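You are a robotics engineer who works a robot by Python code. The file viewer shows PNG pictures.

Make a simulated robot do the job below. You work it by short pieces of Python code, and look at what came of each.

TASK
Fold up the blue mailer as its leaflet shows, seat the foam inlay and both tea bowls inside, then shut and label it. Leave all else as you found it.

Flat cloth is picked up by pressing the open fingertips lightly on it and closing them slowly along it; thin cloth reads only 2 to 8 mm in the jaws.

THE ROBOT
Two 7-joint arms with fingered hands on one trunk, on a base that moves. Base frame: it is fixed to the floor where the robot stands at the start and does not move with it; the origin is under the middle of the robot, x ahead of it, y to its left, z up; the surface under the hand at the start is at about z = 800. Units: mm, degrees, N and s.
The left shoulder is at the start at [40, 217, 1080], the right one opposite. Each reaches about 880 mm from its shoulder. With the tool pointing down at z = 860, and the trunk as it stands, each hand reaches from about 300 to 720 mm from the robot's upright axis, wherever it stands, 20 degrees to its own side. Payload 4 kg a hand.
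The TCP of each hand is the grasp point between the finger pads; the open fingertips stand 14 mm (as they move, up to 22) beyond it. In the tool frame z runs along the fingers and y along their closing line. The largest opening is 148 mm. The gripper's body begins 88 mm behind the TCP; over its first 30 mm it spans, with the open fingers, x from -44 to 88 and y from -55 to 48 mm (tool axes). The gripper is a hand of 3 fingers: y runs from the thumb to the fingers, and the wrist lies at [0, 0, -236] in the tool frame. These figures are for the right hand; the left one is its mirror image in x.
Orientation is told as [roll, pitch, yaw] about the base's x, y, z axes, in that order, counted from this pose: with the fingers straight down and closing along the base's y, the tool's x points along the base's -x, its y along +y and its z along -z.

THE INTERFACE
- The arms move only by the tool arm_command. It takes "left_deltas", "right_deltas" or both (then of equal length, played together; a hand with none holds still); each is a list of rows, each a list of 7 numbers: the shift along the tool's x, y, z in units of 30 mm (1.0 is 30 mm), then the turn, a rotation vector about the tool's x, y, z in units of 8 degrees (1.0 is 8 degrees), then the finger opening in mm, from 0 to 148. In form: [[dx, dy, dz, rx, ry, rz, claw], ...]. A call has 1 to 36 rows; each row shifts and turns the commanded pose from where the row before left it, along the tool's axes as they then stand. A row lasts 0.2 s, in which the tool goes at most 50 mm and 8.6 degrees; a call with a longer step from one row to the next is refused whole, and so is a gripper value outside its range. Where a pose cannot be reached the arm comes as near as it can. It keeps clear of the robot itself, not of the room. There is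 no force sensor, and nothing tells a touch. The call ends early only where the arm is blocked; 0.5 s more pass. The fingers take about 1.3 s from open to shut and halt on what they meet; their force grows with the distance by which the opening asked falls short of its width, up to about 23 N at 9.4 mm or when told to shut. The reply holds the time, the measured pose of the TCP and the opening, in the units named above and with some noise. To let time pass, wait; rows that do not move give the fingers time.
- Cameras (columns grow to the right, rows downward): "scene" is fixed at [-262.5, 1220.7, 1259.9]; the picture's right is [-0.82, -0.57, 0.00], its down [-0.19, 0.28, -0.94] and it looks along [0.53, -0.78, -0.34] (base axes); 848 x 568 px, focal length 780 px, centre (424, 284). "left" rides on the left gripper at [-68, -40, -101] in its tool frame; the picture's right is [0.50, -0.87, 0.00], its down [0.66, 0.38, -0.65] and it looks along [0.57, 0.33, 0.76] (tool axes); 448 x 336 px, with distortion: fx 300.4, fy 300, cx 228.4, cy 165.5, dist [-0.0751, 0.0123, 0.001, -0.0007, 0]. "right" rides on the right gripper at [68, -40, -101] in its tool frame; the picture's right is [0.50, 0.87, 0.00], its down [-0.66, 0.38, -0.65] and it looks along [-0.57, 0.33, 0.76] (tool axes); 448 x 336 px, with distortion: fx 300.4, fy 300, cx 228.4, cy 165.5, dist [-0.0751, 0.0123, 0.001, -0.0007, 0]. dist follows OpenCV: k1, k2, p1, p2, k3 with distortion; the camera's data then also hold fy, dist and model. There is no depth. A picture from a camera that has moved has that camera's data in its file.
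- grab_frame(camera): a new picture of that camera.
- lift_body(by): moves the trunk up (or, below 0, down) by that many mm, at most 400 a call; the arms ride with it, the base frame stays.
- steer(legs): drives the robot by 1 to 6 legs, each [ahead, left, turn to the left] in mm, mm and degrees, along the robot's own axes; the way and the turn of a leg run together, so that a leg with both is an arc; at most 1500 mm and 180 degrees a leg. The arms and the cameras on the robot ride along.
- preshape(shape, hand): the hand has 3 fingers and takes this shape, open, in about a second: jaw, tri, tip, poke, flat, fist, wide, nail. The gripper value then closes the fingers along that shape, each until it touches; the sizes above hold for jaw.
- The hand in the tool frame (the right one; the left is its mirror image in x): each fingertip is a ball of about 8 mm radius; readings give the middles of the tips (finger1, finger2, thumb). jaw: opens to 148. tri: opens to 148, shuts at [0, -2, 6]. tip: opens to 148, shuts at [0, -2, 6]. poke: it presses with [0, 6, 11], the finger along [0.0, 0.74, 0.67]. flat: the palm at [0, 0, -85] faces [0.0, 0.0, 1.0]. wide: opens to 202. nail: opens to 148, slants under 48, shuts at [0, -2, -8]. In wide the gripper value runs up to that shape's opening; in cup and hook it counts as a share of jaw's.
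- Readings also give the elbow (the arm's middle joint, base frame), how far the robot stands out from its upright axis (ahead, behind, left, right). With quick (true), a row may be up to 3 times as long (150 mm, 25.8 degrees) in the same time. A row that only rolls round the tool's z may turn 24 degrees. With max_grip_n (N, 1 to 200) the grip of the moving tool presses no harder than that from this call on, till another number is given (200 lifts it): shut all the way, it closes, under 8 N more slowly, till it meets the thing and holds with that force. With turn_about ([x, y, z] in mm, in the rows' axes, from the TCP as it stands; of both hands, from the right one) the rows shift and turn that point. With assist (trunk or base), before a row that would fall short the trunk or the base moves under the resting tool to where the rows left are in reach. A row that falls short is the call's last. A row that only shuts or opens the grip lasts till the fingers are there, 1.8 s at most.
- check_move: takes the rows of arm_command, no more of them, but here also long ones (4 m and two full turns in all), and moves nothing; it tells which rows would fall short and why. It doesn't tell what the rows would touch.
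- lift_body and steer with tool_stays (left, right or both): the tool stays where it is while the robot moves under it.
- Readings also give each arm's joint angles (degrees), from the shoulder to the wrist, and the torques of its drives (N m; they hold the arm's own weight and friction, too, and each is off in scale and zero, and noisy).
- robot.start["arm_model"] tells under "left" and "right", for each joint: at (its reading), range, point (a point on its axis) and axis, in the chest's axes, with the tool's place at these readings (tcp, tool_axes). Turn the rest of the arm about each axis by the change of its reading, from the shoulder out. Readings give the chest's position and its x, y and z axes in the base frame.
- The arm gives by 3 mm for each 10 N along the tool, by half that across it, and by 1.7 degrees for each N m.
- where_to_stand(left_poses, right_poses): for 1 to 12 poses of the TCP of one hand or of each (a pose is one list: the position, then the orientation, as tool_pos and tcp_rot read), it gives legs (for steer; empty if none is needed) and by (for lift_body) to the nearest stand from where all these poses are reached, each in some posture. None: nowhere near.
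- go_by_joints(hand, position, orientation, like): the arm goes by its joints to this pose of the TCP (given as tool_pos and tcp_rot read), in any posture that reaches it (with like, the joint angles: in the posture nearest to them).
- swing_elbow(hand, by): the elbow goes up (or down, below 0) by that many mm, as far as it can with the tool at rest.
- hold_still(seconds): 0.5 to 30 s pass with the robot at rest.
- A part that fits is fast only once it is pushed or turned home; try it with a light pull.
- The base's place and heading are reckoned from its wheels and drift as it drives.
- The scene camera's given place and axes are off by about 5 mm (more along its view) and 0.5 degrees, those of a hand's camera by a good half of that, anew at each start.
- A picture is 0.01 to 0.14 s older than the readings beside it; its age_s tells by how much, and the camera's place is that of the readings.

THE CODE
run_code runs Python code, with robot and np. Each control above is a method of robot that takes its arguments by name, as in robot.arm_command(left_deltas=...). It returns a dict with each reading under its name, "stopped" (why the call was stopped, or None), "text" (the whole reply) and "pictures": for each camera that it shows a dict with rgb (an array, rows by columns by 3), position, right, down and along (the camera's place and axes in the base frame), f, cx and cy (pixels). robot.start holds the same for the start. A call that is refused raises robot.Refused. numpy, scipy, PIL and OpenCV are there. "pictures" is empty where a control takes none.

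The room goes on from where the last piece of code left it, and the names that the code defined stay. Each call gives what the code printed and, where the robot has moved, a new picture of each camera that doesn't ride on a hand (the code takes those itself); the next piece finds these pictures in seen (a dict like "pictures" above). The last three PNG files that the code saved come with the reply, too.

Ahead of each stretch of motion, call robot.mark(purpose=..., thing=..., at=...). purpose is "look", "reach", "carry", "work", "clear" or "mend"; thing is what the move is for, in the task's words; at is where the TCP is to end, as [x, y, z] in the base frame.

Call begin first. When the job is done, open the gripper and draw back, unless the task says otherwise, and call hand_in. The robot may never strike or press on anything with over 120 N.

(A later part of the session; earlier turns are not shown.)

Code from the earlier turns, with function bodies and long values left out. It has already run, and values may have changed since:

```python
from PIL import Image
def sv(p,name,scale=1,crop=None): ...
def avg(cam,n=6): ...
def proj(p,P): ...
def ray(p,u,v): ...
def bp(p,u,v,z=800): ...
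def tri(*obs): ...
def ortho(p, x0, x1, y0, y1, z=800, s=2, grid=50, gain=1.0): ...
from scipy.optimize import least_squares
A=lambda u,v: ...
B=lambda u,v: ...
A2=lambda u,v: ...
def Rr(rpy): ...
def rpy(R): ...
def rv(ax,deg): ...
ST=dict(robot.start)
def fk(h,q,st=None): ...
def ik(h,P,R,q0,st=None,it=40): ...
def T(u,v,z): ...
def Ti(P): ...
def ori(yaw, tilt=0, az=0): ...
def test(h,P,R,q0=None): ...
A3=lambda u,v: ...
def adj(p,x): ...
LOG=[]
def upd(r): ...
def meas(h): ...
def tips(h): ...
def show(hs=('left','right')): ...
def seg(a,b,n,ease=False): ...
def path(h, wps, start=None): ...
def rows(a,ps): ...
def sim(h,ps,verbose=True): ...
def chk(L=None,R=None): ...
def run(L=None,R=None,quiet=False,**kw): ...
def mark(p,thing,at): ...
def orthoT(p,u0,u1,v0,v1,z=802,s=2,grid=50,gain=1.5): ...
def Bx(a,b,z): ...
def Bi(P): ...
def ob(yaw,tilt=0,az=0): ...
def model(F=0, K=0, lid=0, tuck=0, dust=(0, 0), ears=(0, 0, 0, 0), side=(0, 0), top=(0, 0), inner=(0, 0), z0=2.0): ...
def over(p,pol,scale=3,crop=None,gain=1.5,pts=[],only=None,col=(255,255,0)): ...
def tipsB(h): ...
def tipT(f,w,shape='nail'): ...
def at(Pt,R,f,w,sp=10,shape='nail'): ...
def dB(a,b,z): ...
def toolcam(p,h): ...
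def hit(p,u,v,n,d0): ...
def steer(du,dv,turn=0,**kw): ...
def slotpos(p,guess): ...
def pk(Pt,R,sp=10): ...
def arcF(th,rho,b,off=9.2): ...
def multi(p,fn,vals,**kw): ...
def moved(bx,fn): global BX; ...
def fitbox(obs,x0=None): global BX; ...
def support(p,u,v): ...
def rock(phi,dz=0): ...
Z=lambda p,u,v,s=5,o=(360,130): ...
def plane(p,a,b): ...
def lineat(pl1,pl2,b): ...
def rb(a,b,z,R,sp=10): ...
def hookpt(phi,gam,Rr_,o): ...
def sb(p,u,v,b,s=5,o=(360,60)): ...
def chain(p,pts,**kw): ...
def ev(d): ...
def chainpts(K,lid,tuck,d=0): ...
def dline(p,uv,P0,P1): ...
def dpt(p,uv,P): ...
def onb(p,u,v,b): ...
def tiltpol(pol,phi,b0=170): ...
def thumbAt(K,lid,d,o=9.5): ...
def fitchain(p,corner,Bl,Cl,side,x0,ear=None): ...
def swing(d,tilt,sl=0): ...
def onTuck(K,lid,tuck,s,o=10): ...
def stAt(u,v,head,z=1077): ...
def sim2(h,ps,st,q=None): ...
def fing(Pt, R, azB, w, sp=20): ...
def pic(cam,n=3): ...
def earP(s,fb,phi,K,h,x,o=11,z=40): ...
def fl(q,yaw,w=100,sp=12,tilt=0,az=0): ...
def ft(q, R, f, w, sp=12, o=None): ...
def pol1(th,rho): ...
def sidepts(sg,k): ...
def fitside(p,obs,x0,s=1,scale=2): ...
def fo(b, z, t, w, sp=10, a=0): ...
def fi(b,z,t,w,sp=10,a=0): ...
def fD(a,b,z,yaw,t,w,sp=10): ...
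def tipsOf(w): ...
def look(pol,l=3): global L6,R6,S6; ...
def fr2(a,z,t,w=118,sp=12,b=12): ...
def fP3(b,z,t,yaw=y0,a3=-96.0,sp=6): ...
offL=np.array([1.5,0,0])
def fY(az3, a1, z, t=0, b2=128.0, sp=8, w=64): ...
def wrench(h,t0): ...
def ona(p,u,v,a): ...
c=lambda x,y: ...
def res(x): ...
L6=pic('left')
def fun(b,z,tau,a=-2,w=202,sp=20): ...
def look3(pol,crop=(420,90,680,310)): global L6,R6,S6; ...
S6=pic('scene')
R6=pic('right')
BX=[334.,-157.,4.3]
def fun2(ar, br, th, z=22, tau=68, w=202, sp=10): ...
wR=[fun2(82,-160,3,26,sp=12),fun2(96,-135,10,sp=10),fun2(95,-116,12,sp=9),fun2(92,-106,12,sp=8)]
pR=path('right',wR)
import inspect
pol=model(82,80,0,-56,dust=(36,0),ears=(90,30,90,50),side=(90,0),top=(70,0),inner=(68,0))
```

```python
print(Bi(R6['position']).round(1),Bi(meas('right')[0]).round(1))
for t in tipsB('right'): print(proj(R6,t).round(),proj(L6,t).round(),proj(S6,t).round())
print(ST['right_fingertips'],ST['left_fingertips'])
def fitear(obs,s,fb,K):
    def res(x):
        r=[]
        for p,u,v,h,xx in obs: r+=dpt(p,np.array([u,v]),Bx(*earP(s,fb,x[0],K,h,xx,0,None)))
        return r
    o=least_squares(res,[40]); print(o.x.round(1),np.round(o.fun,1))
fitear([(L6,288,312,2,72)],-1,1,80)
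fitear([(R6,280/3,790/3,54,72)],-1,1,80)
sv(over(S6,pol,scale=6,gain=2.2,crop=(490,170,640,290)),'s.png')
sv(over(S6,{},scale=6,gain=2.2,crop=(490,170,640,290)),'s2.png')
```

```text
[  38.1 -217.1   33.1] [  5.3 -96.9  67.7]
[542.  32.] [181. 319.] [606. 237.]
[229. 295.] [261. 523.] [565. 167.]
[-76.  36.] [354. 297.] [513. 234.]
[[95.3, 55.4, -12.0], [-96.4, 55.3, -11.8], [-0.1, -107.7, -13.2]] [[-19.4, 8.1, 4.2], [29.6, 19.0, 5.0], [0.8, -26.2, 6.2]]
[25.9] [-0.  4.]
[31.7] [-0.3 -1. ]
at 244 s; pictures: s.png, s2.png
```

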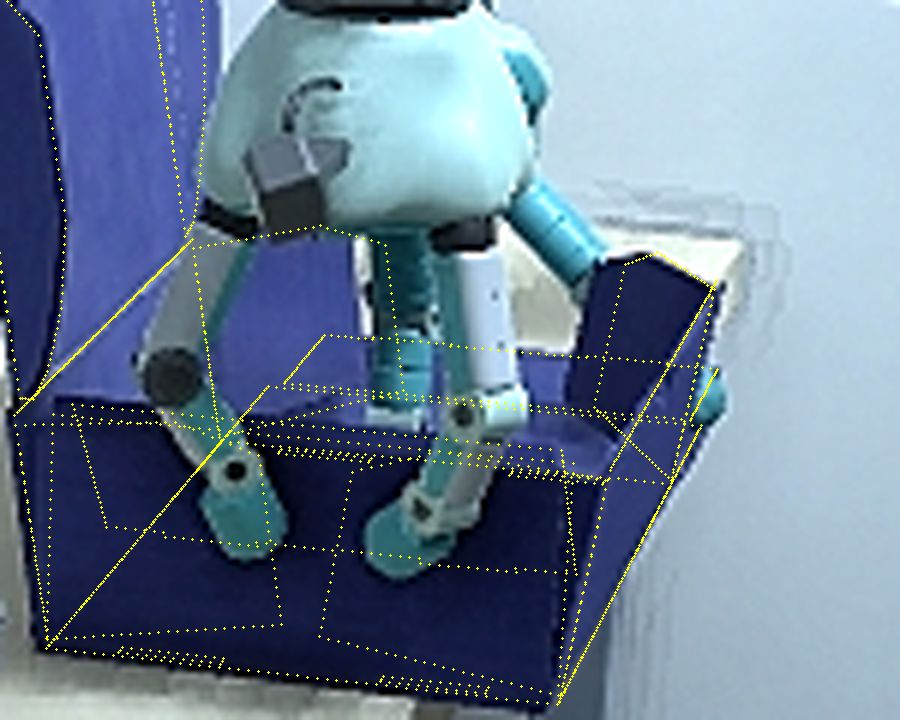

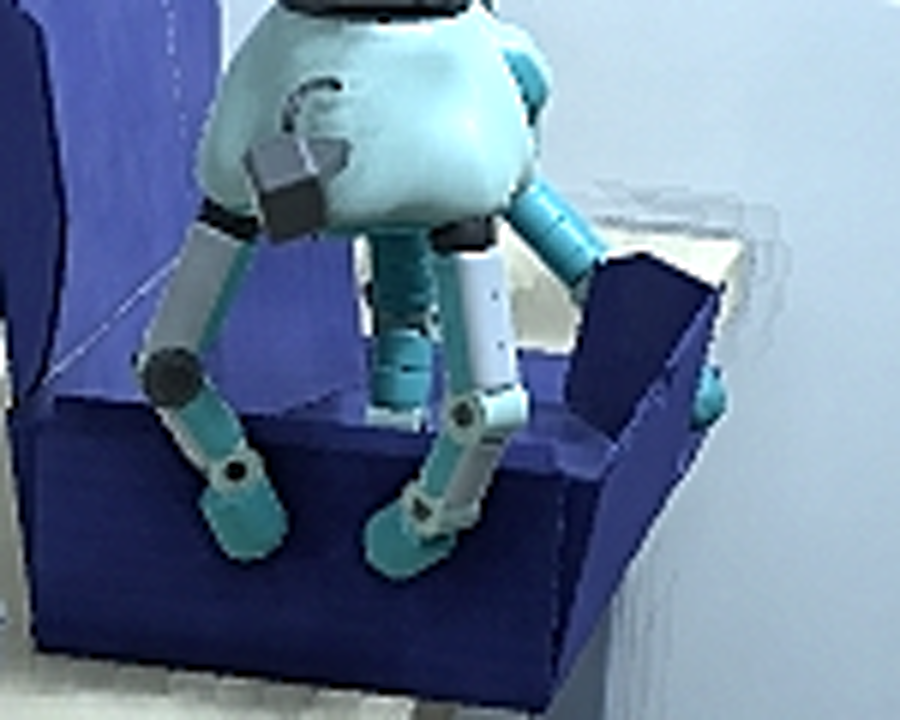

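```python
t0R=np.array(ST['right_joint torques']); t0L=np.array(ST['left_joint torques'])
wp=[fun2(101,-108,10,z=25),fun2(98,-112,5,z=29),fun2(95,-115,0,z=31,sp=6)]
Rp=path('right',wp); chk(R=Rp)
mark('work','blue mailer: front and back walls upright',wp[-1][0])
run(R=Rp); print(wrench('right',t0R),wrench('left',t0L))
pol=model(82,80,0,-56,dust=(36,0),ears=(90,40,90,40),side=(90,0),top=(70,0),inner=(68,0))
look3(pol,crop=(470,130,680,300))
```

```text
right 5 rows; ik err 0.0 elbow v -427.0 -407.0 z 1072.0 end [  82. -427. 1075.] q [  93.   80. -118.   76.  -45.   99.  -23.]
   every row is in reach
>> ["right joints allow a turn about the tool's z of: [200.0, -150.0]"]
right uvz [ 331.4 -236.4  875.4] err [ 0.4  0.9 -1.6] rot err [-0.5  0.1  0.5] w 200.7 elbow [  80. -424. 1078.]
   q [93.2, 80.3, -117.1, 76.8, -45.9, 99.7, -22.9] tq [11.47, -3.39, 8.8, 1.65, 2.27, 1.23, -0.07]
   tips [[237.2, -273.0, 828.3], [330.8, -204.8, 982.6], [425.8, -265.6, 830.5]]
(array([ 0.1, -8.4,  0.1]), array([-0.57,  0.51,  1.27])) (array([ 4.6, -0.8,  0.6]), array([ 1.53,  0.67, -0.09]))
[array([-27.3, 129.5,  51.2]), array([-16.3,  84.7,  50.5]), array([  6.6, 127.7,  50.4])] [array([ -94.2, -116.3,   28.3]), array([  1.3, -50.9, 182.6]), array([  94.5, -114.5,   30.5])]
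at 246 s; pictures: scene, l.png, s.png, o.png
```

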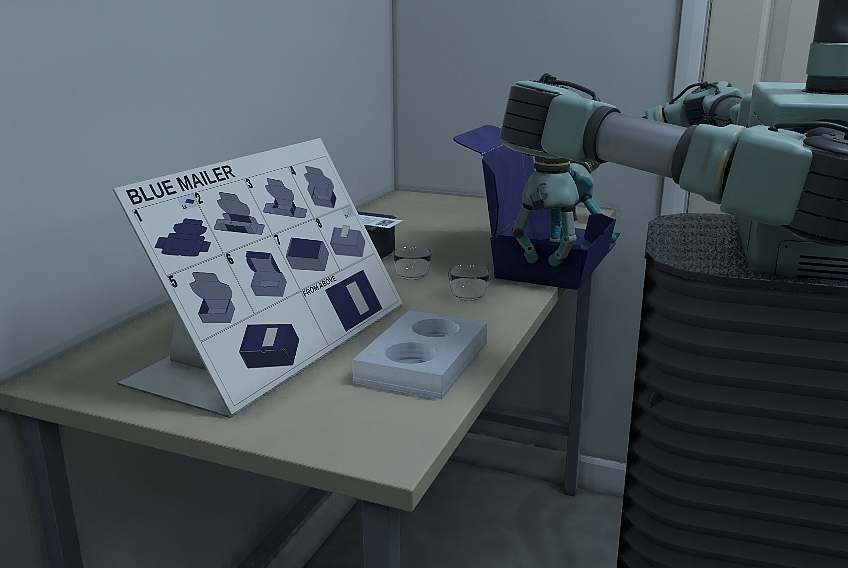

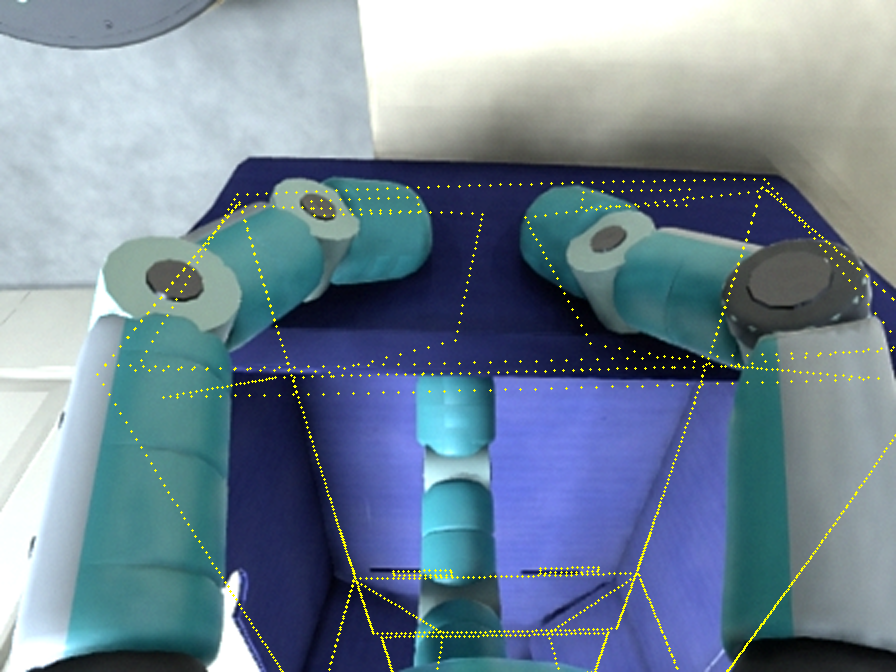

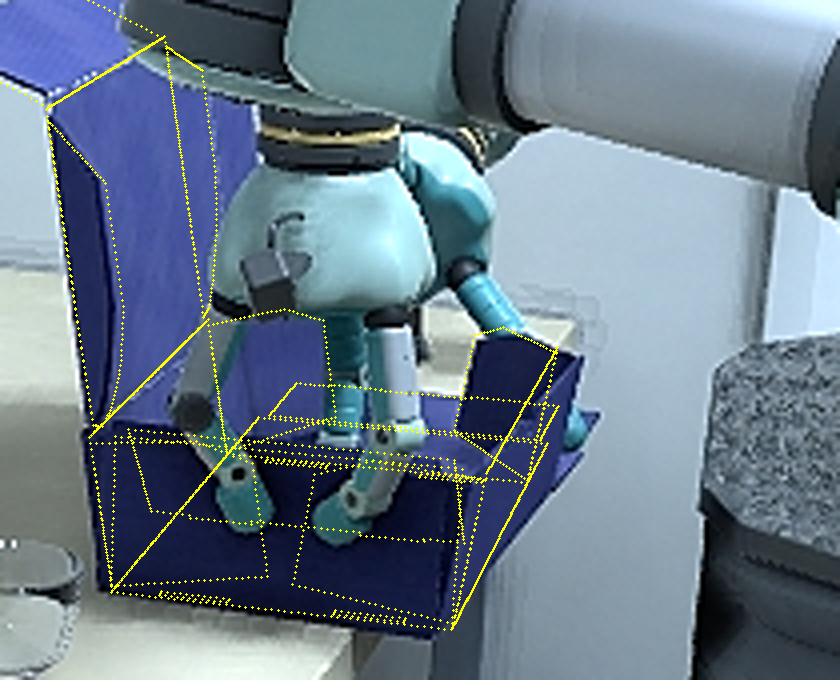

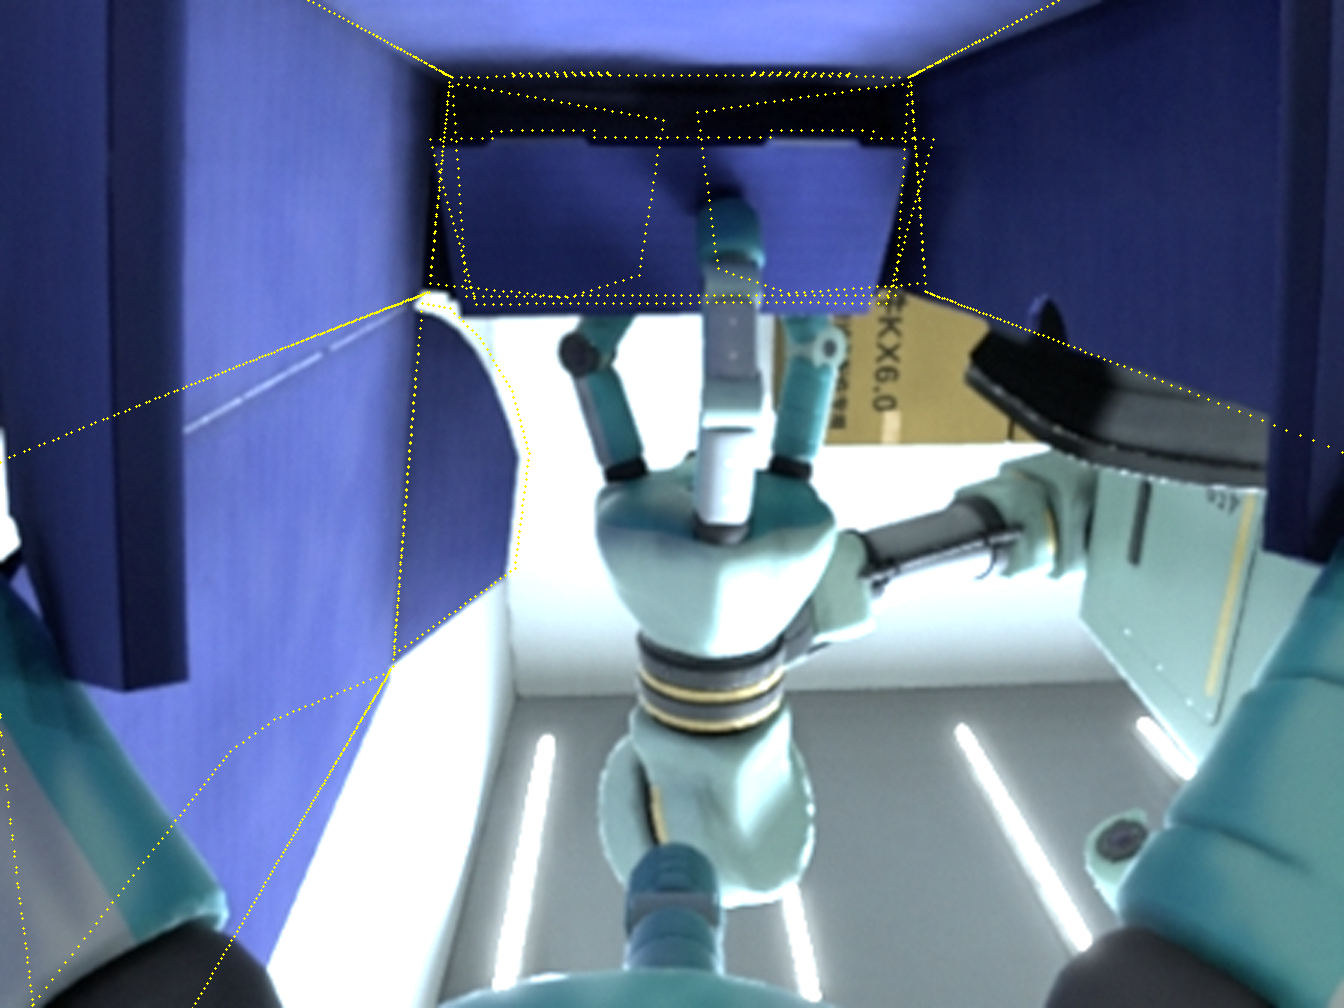

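```python
fitbox([(L6,245/2,158/2,(-76.5,117.5,0)),(L6,778/2,176/2,(76.5,117.5,0)),(S6,470+440/4,130+637/4,(-76.5,117.5,0)),(S6,470+103/4,130+592/4,(76.5,117.5,0)),(L6,522/2,572/2,(24,-110.5,2.5)),(L6,371/2,570/2,(-55,-110.5,2.5))])
fitear([(R6,155/3,683/3,54,72)],-1,1,80);fitear([(R6,1290/3,556/3,54,72)],-1,-1,82)
pol=model(82,80,0,-56,dust=(36,0),ears=(90,40,90,40),side=(90,0),top=(70,0),inner=(68,0))
sv(over(L6,pol,scale=2,gain=2.5),'l.png');sv(over(R6,pol,scale=3,gain=2),'o.png');sv(over(S6,pol,scale=6,gain=2.2,crop=(490,170,640,300)),'s.png')
print([Bi(t).round(1) for t in tipsB('left')],[Bi(t).round(1) for t in tipsB('right')])
```

```text
fit [ 324.6 -150.5   -2.1] res [ 0.3  0.6 -0.6  0.3 -0.6  0.7 -0.2  0.7 -0.7 -0.8  0.7 -1. ]
[37.1] [-0.5 -2.7]
[52.4] [ 0.6 -3.1]
[array([-32.2, 124.2,  51.2]), array([-18.3,  80.2,  50.5]), array([  1.7, 124.6,  50.4])] [array([ -82.8, -125.5,   28.3]), array([  8.3, -54. , 182.6]), array([ 105.4, -111.3,   30.5])]
at 246 s; pictures: l.png, o.png, s.png
```

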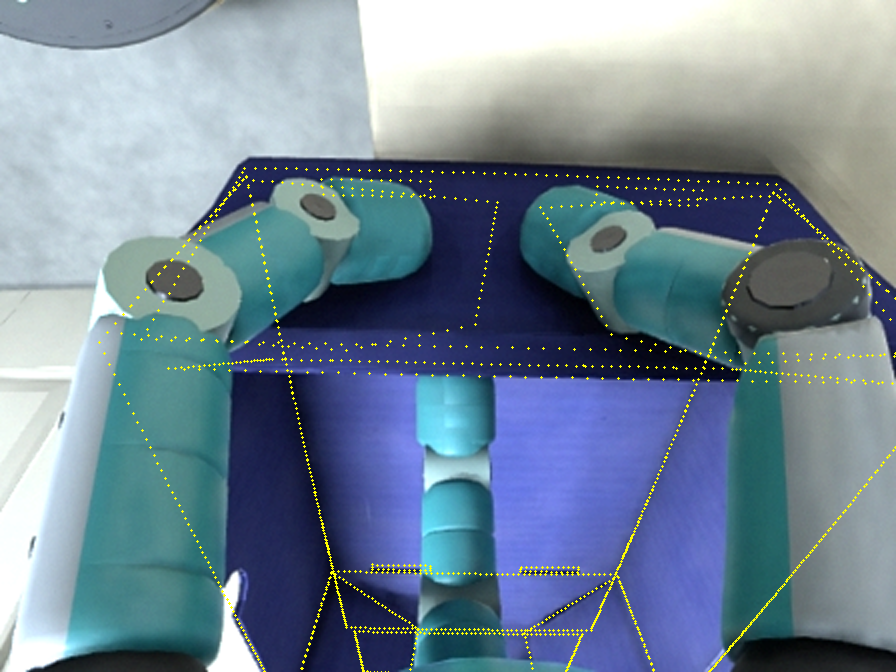

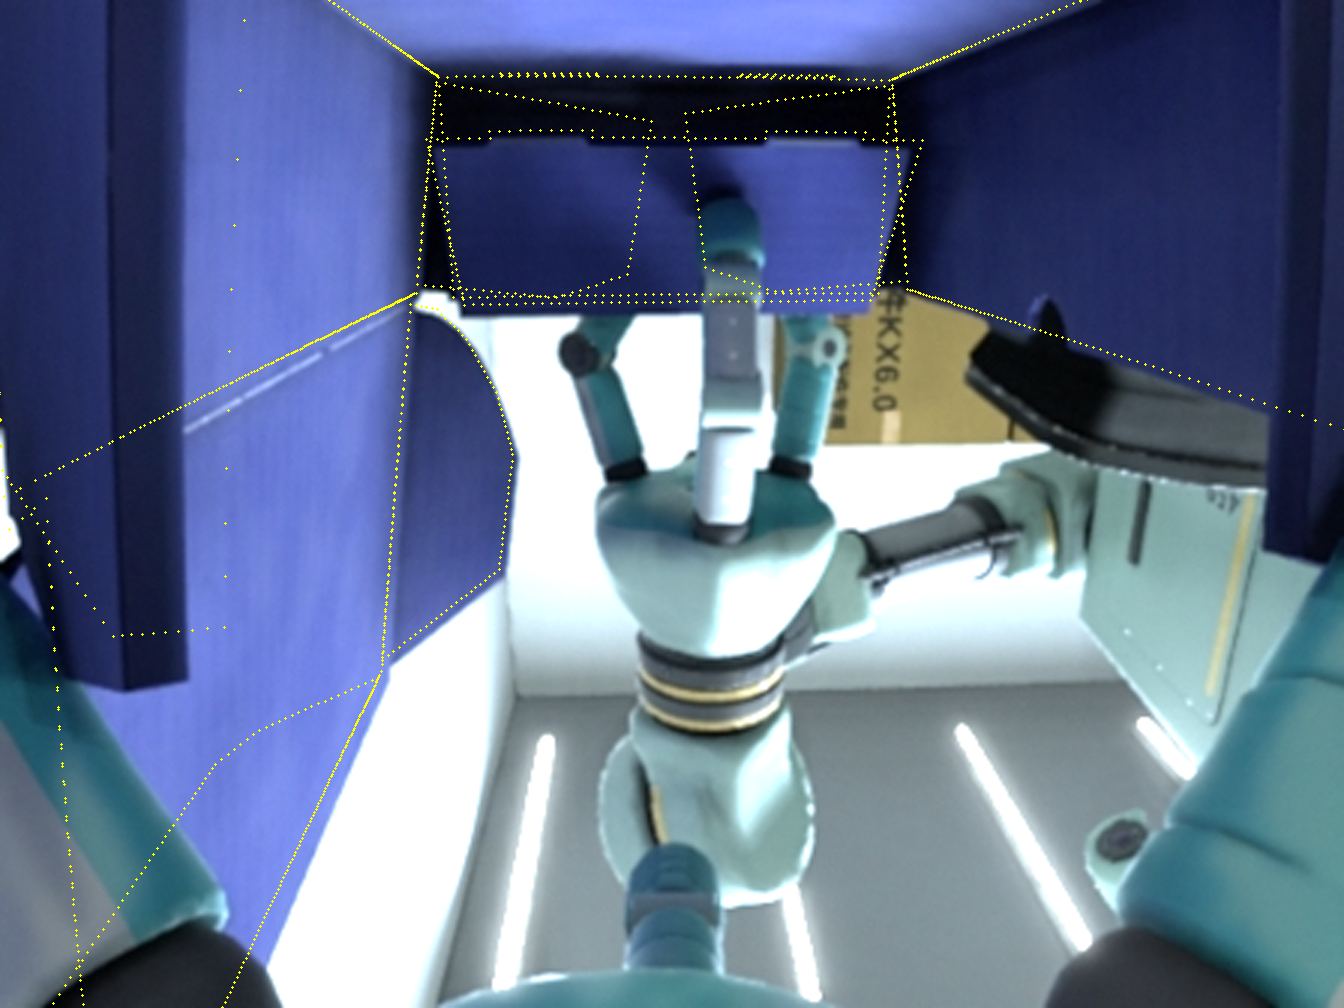

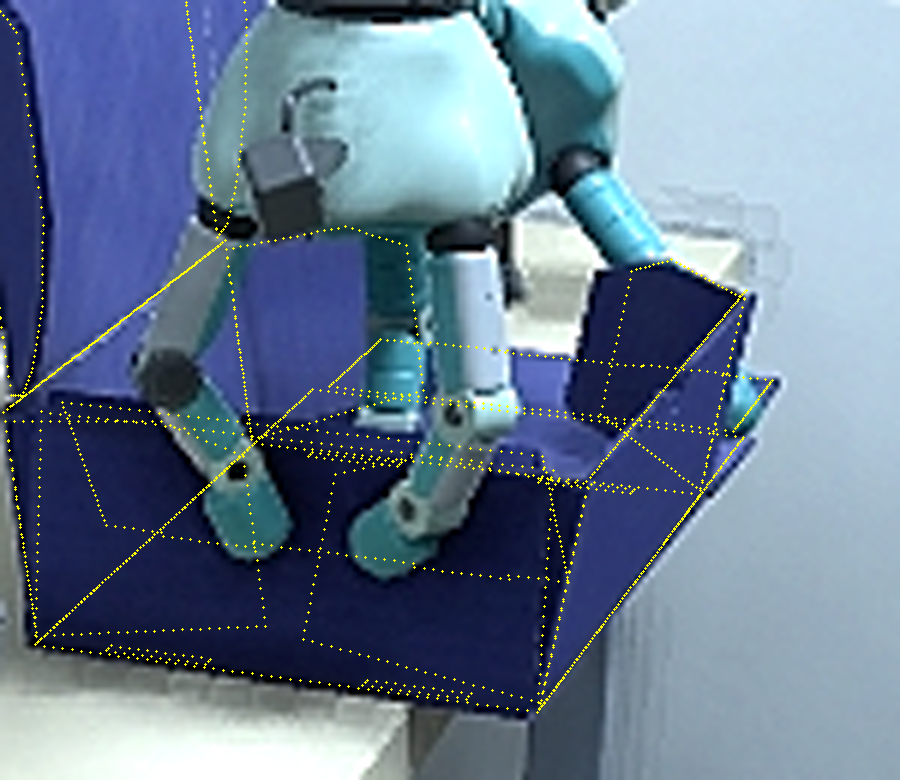

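```python
Rh=pic('right',16)
im=Rh['rgb'][10:115,125:325]
g=np.clip((im/ 22.0),0,1)**0.7*255
Image.fromarray(g.astype(np.uint8)).resize((1400,735),Image.BICUBIC).save('o.png')
print(im[20:35,60:140].mean((0,1)),im[20:35,60:140].std((0,1)))
pol=model(82,80,0,-56,dust=(36,0),ears=(90,52,90,37),side=(90,0),top=(40,0),inner=(98,0))
sv(over(Rh,pol,scale=7,gain=4,crop=(125,10,325,115)),'l.png')
```

```text
[3.3375     3.95583333 9.395     ] [1.9249053  2.18797074 3.38018367]
at 246 s; pictures: o.png, l.png
```

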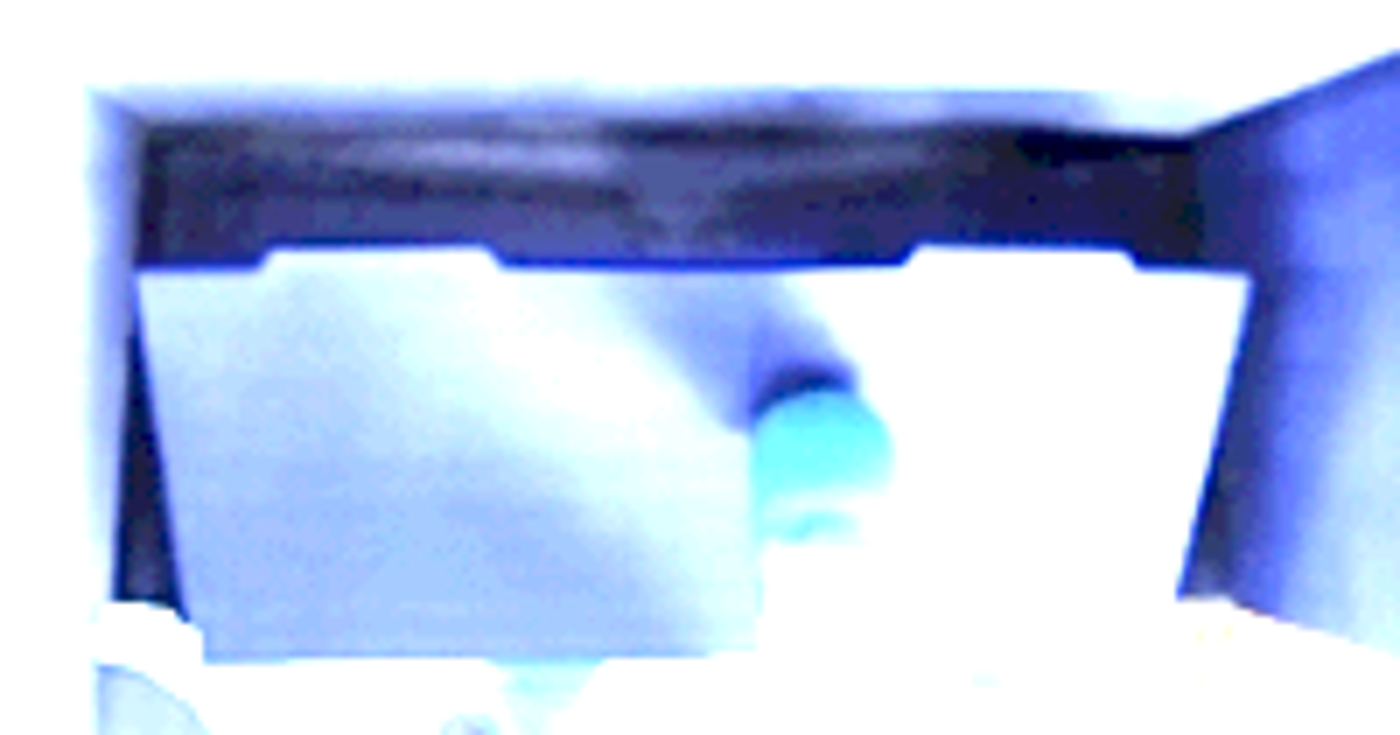

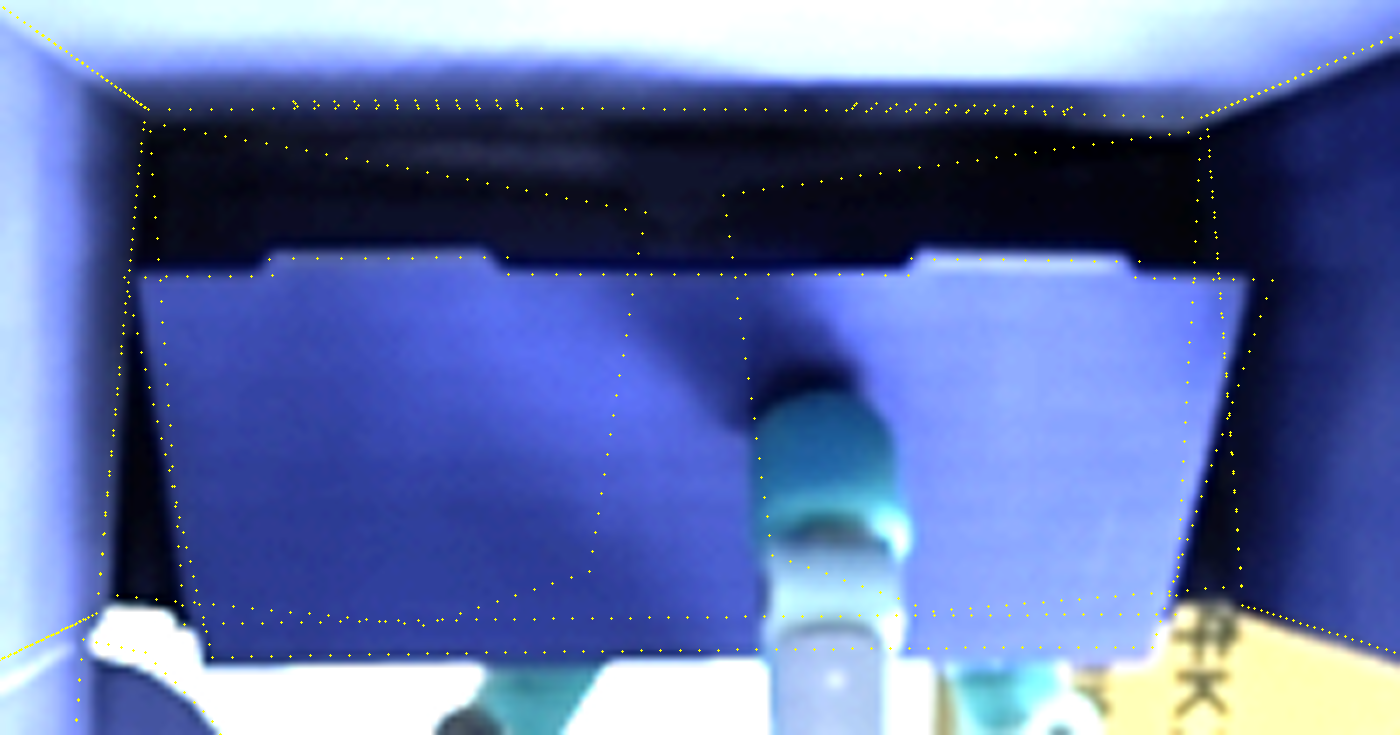

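```python
t0R=np.array(ST['right_joint torques']); t0L=np.array(ST['left_joint torques'])
wp=[fun(-150,35,68,4,175,16),fun(-166,40,68,0,140,16),fun(-148,40,68,0,92,12),fun(-120,40,68,0,88,10),fun(-86,40,68,0,88,9)]
Rp=path('right',wp); chk(R=Rp)
mark('work','blue mailer: right ears in',wp[-1][0])
run(R=Rp); print(wrench('right',t0R),wrench('left',t0L))
pol=model(82,80,0,-56,dust=(36,0),ears=(90,130,90,130),side=(90,0),top=(40,0),inner=(98,0))
look3(pol,crop=(470,130,680,300))
```

```text
right 14 rows; ik err 0.2 elbow v -434.0 -429.0 z 1070.0 end [  61. -434. 1072.] q [  92.   84. -117.   82.  -41.   91.  -19.]
   every row is in reach
>> ["right joints allow a turn about the tool's z of: [190.0, -150.0]"]
right uvz [ 321.9 -236.6  866.4] err [ 0.4 -4.3  0. ] rot err [-1.7  0.6  1.9] w 125.9 elbow [  60. -428. 1074.]
   q [90.2, 83.7, -113.7, 81.3, -45.9, 94.2, -18.6] tq [8.49, -6.98, 8.88, 3.97, 3.66, 0.95, -0.23]
   tips [[244.9, -255.5, 822.7], [323.4, -211.0, 910.0], [379.8, -242.7, 831.7]]
(array([ -3.6, -10.5,  10.9]), array([-2.54,  0.61,  0.65])) (array([ 1.3, 17. ,  2.9]), array([-1.3 , -0.5 ,  0.15]))
[array([-27.6, 134.3,  53.1]), array([-13.3,  88.8,  53. ]), array([  7.8, 131.6,  52. ])] [array([ -75.8, -107.8,   22.7]), array([  1.1, -60.5, 110. ]), array([ 58.6, -90.1,  31.7])]
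at 250 s; pictures: scene, l.png, s.png, o.png
```

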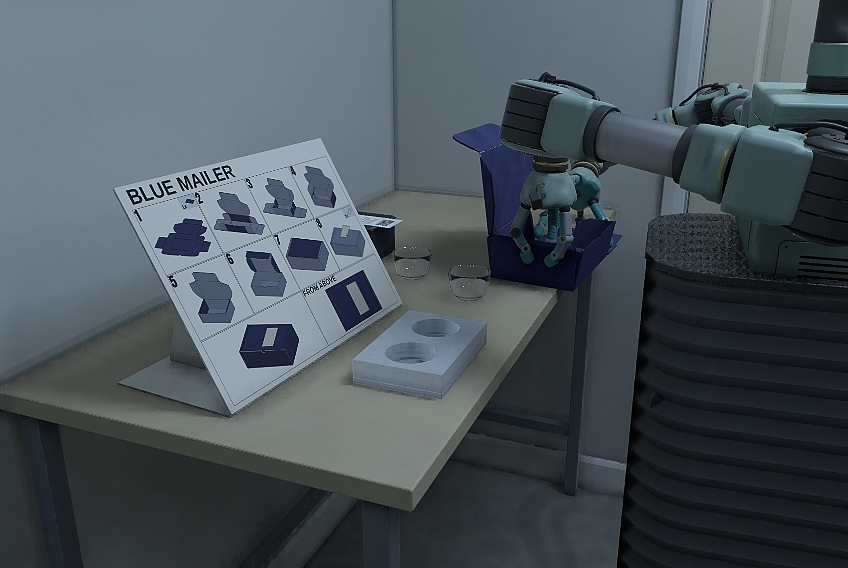

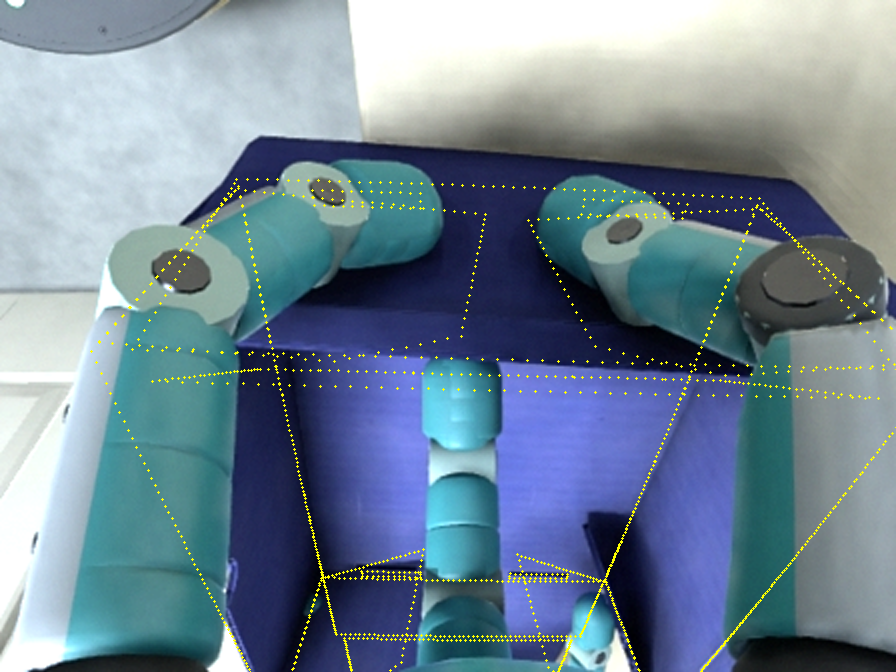

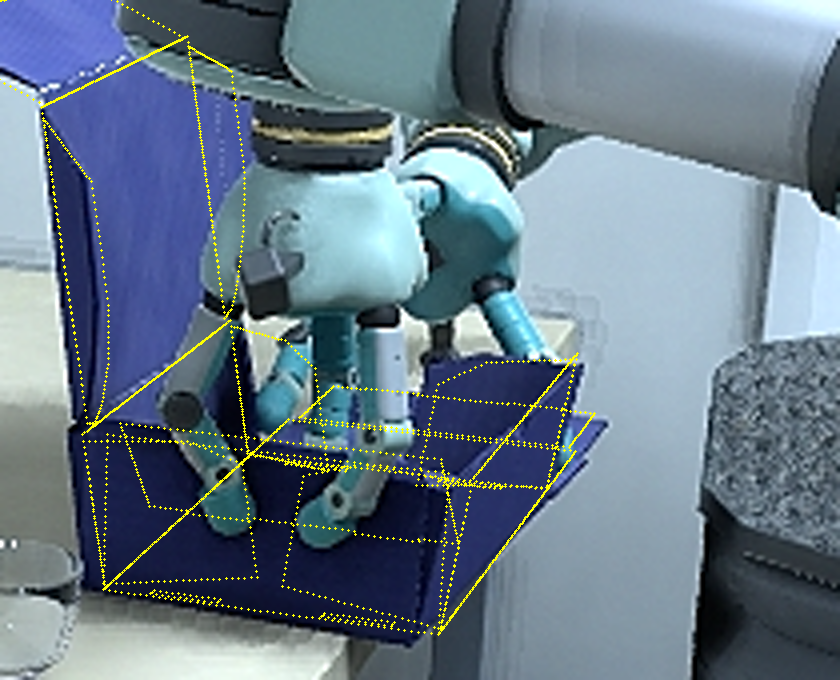

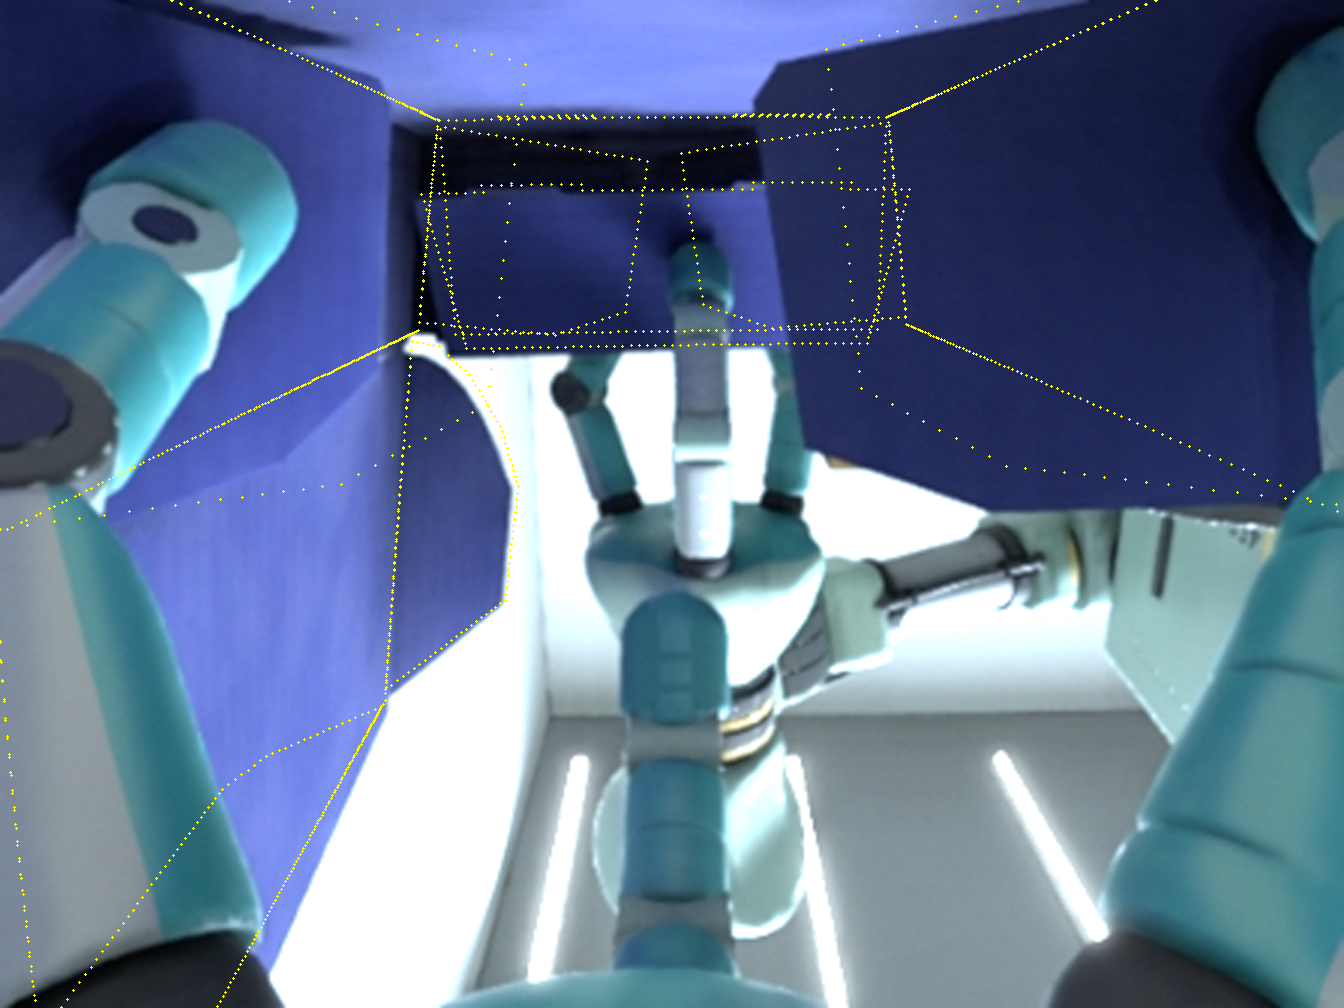

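```python
fitbox([(L6,259/2,136/2,(-76.5,117.5,0)),(L6,794/2,180/2,(76.5,117.5,0)),(S6,470+412/4,130+645/4,(-76.5,117.5,0)),(S6,470+85/4,130+589/4,(76.5,117.5,0)),(L6,510/2,574/2,(24,-110.5,2.5)),(L6,360/2,568/2,(-55,-110.5,2.5))])
fitear([(R6,380/3,385/3,54,72)],-1,1,80);fitear([(R6,803/3,447/3,54,72)],-1,-1,82)
print([Bi(t).round(1) for t in tipsB('left')],[Bi(t).round(1) for t in tipsB('right')])
print([l for l in LOG if 'grip' in l][-3:])
print(LOG[-1])
```

```text
fit [ 328.6 -143.7   -4.4] res [ 0.8  0.8 -1.   0.2  0.1 -0.1 -0.7  1.4 -0.  -1.3 -0.  -1. ]
[56.5] [ 1.3 17. ]
[93.3] [-0.9  0.5]
[array([-36.4, 126. ,  53.1]), array([-20.4,  81.1,  53. ]), array([ -0.9, 124.7,  52. ])] [array([ -75. , -117.8,   22.7]), array([ -0. , -67.5, 110. ]), array([ 58.6, -94.7,  31.7])]
[]
t: 249.5
left_tool_pos: [313.5, 38.5, 857.5]
left_tcp_rot: [-0.5, -0.4, 133.2]
left_width: 37.7
left_shape: jaw
left_fingertips: [[-21.4, 1.7, 4.5], [24.7, 14.0, 4.2], [-0.2, -26.8, 5.7]]
left_joint angles: [98.2, -18.7, -97.9, 74.7, -110.5, 99.0, 86.6]
left_joint torques: [13.97, -6.96, 11.11, 1.33, 1.6, -2.65, -0.22]
left_elbow: [203.5, 294.9, 1130.7]
right_tool_pos: [366.9, -158.1, 866.4]
right_tcp_rot: [49.3, -52.0, 47.2]
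right_width: 125.9
right_shape: wide
right_fingertips: [[80.2, 42.1, 0.3], [-44.0, 24.3, 5.9], [0.0, -67.3, 8.3]]
right_joint angles: [90.2, 83.7, -113.7, 81.3, -45.9, 94.2, -18.6]
right_joint torques: [8.49, -6.98, 8.88, 3.97, 3.66, 0.95, -0.23]
right_elbow: [154.9, -403.7, 1073.5]
right joints allow a turn about the tool's z of: [190.0, -150.0]
trunk travel left (down, up): [-253.0, 253.0]
robot x, y, heading: [-129.5, 107.1, 18.4]
stands out: [464.0, 276.0, 284.0, 684.0]
chest position: [-125.0, 106.4, 1084.4]
chest axes: [[0.9488, 0.316, -0.0034], [-0.316, 0.9488, 0.0028], [0.0041, -0.0016, 1.0]]
at 250 s; pictures: none, as the robot has not moved
```

```python
wp=[fun(-132,40,68,0,84,10)]
Rp=path('right',wp); Rp+=[Rp[-1]]
mark('mend','blue mailer: front right ear',wp[-1][0])
run(R=Rp,max_grip_n=200); print(wrench('right',t0R),wrench('left',t0L))
pol=model(82,80,0,-56,dust=(36,0),ears=(90,80,90,80),side=(90,0),top=(40,0),inner=(98,0))
look3(pol,crop=(470,130,680,300))
```

```text
>> ["right joints allow a turn about the tool's z of: [200.0, -150.0]"]
right uvz [ 318.9 -268.2  864.3] err [ 0.1  3.3 -1.1] rot err [-0.1 -0.2  0.4] w 116.1 elbow [  49. -432. 1072.]
   q [87.9, 85.2, -113.3, 76.2, -44.4, 98.0, -23.6] tq [8.59, -1.72, 8.26, 1.47, 2.02, 1.24, -0.27]
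   tips [[256.0, -273.3, 825.0], [321.4, -243.9, 908.6], [377.0, -279.2, 830.2]]
(array([3.3, 1.9, 5.4]), array([-1.37,  0.58,  0.4 ])) (array([-0.5, -0.9,  1.4]), array([ 0.33, -0.32,  0.  ]))
[array([-41.5, 115. ,  50.9]), array([-21.2,  71.9,  51.1]), array([ -4.7, 116.6,  50.7])] [array([ -62.5, -134.7,   25. ]), array([   0.5, -100.5,  108.6]), array([  58.6, -131.4,   30.2])]
at 251 s; pictures: scene, l.png, s.png, o.png
```

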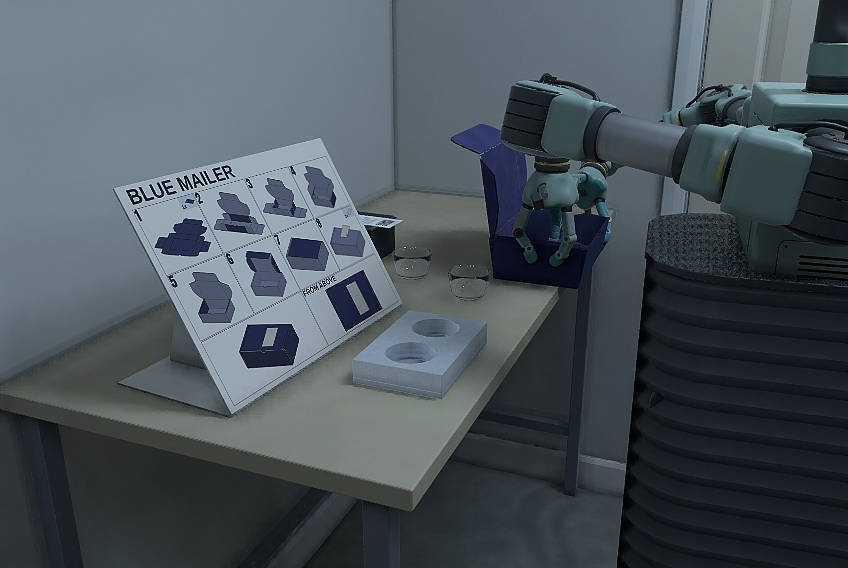

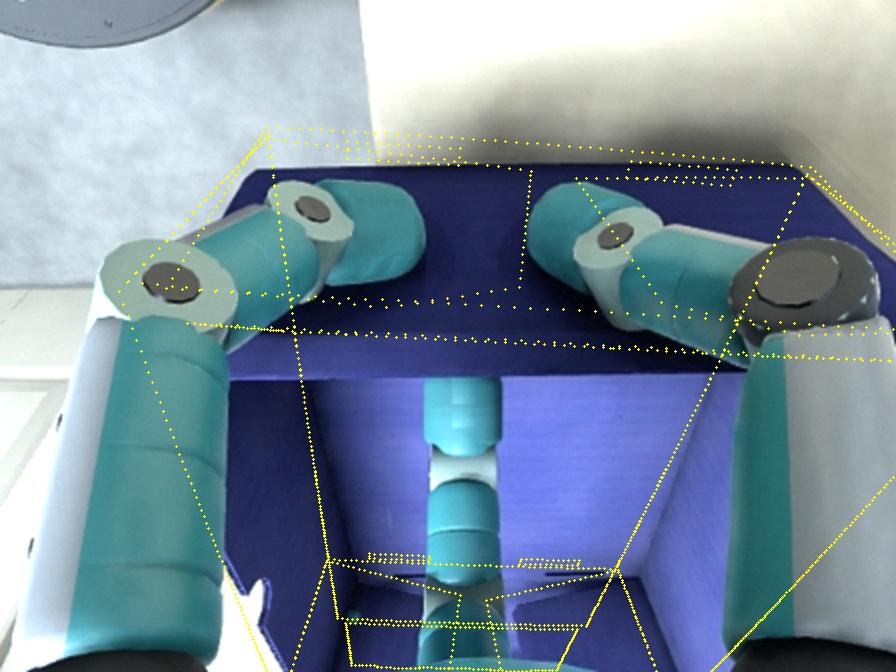

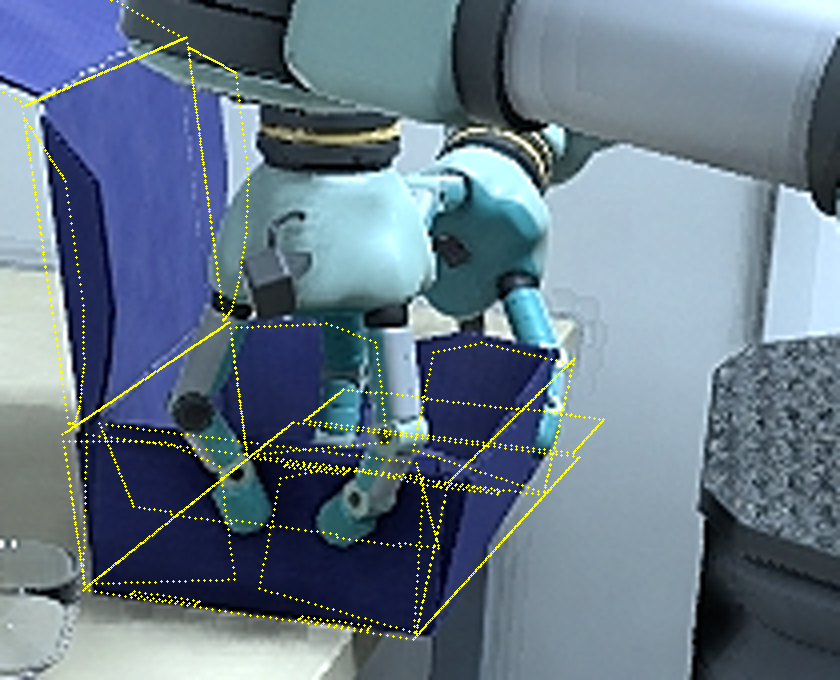

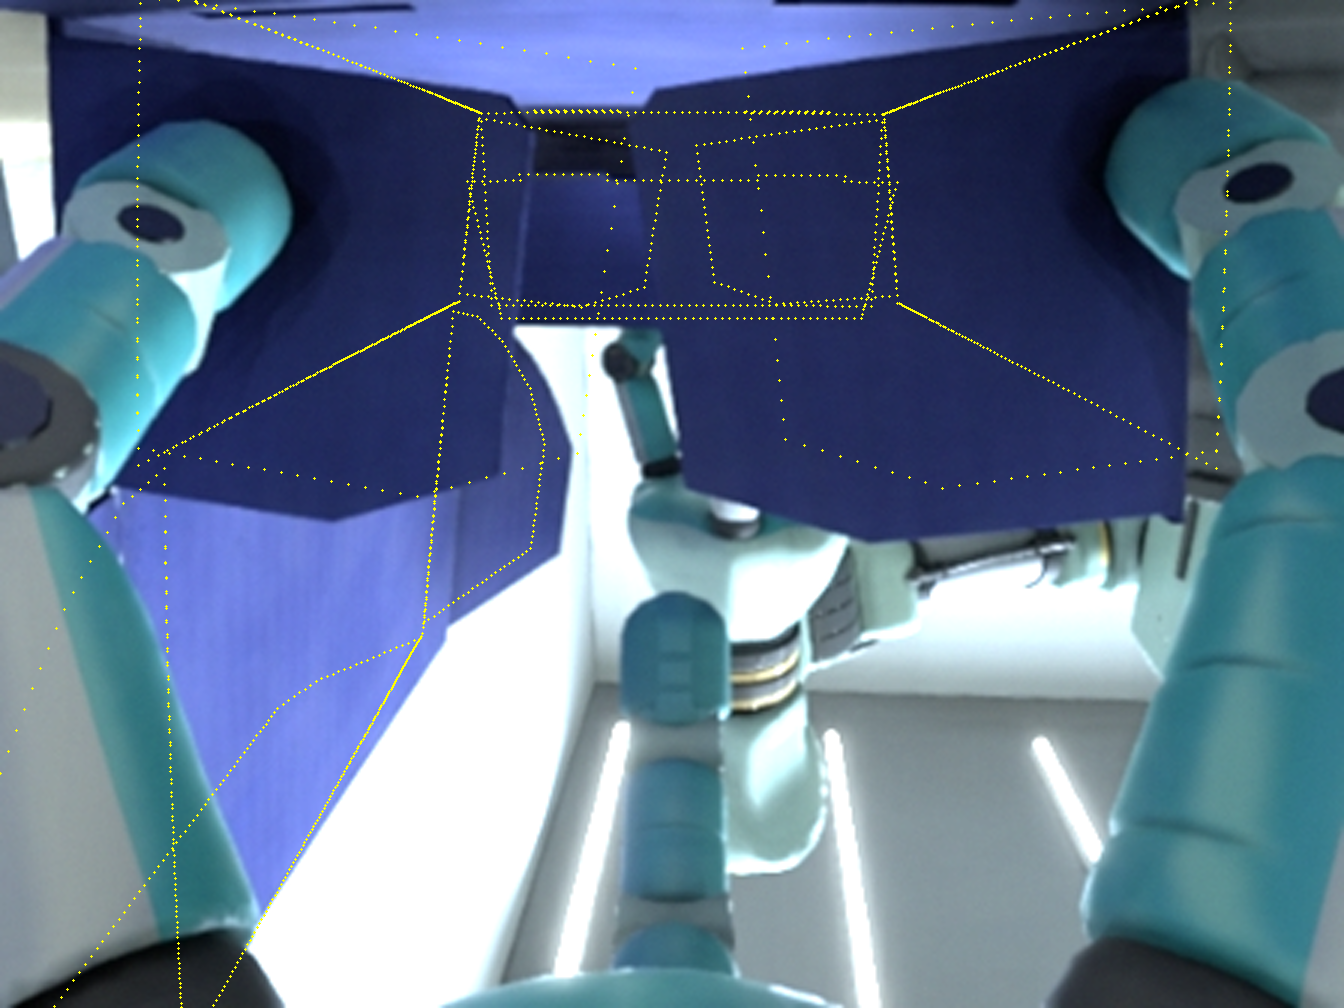

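```python
fitbox([(L6,256/2,170/2,(-76.5,117.5,0)),(L6,789/2,164/2,(76.5,117.5,0)),(S6,470+433/4,130+636/4,(-76.5,117.5,0)),(S6,470+96/4,130+594/4,(76.5,117.5,0)),(L6,545/2,574/2,(24,-110.5,2.5)),(L6,394/2,576/2,(-55,-110.5,2.5)),(R6,412/3,8/3,(24,-109,2.5))])
print([Bi(t).round(1) for t in tipsB('left')],[Bi(t).round(1) for t in tipsB('right')])
pol=model(82,80,0,-56,dust=(36,0),ears=(90,85,90,85),side=(90,0),top=(40,0),inner=(98,0))
sv(over(R6,pol,scale=3,gain=2),'o.png')
wp=[fun(-138,42,72,0,202,16),fun(-117,45,76,0,202,8)]
Rp=path('right',wp); chk(R=Rp)
```

```text
fit [ 332.3 -153.1    0.5] res [ 0.3  0.5 -0.6  0.9  0.3 -0.2  0.   0.2 -0.5 -2.4  1.1 -2.9  0.1 -4.7]
[array([-35.3, 127.5,  50.9]), array([-18.7,  82.8,  51.1]), array([  1.6, 126. ,  50.7])] [array([ -77.2, -119.5,   25. ]), array([-11.6, -90.7, 108.6]), array([  43.7, -126.4,   30.2])]
right 8 rows; ik err 0.2 elbow v -434.0 -426.0 z 1066.0 end [  84. -426. 1066.] q [  87.   80. -113.   72.  -41.  107.  -29.]
   every row is in reach
at 251 s; pictures: scene, o.png
```

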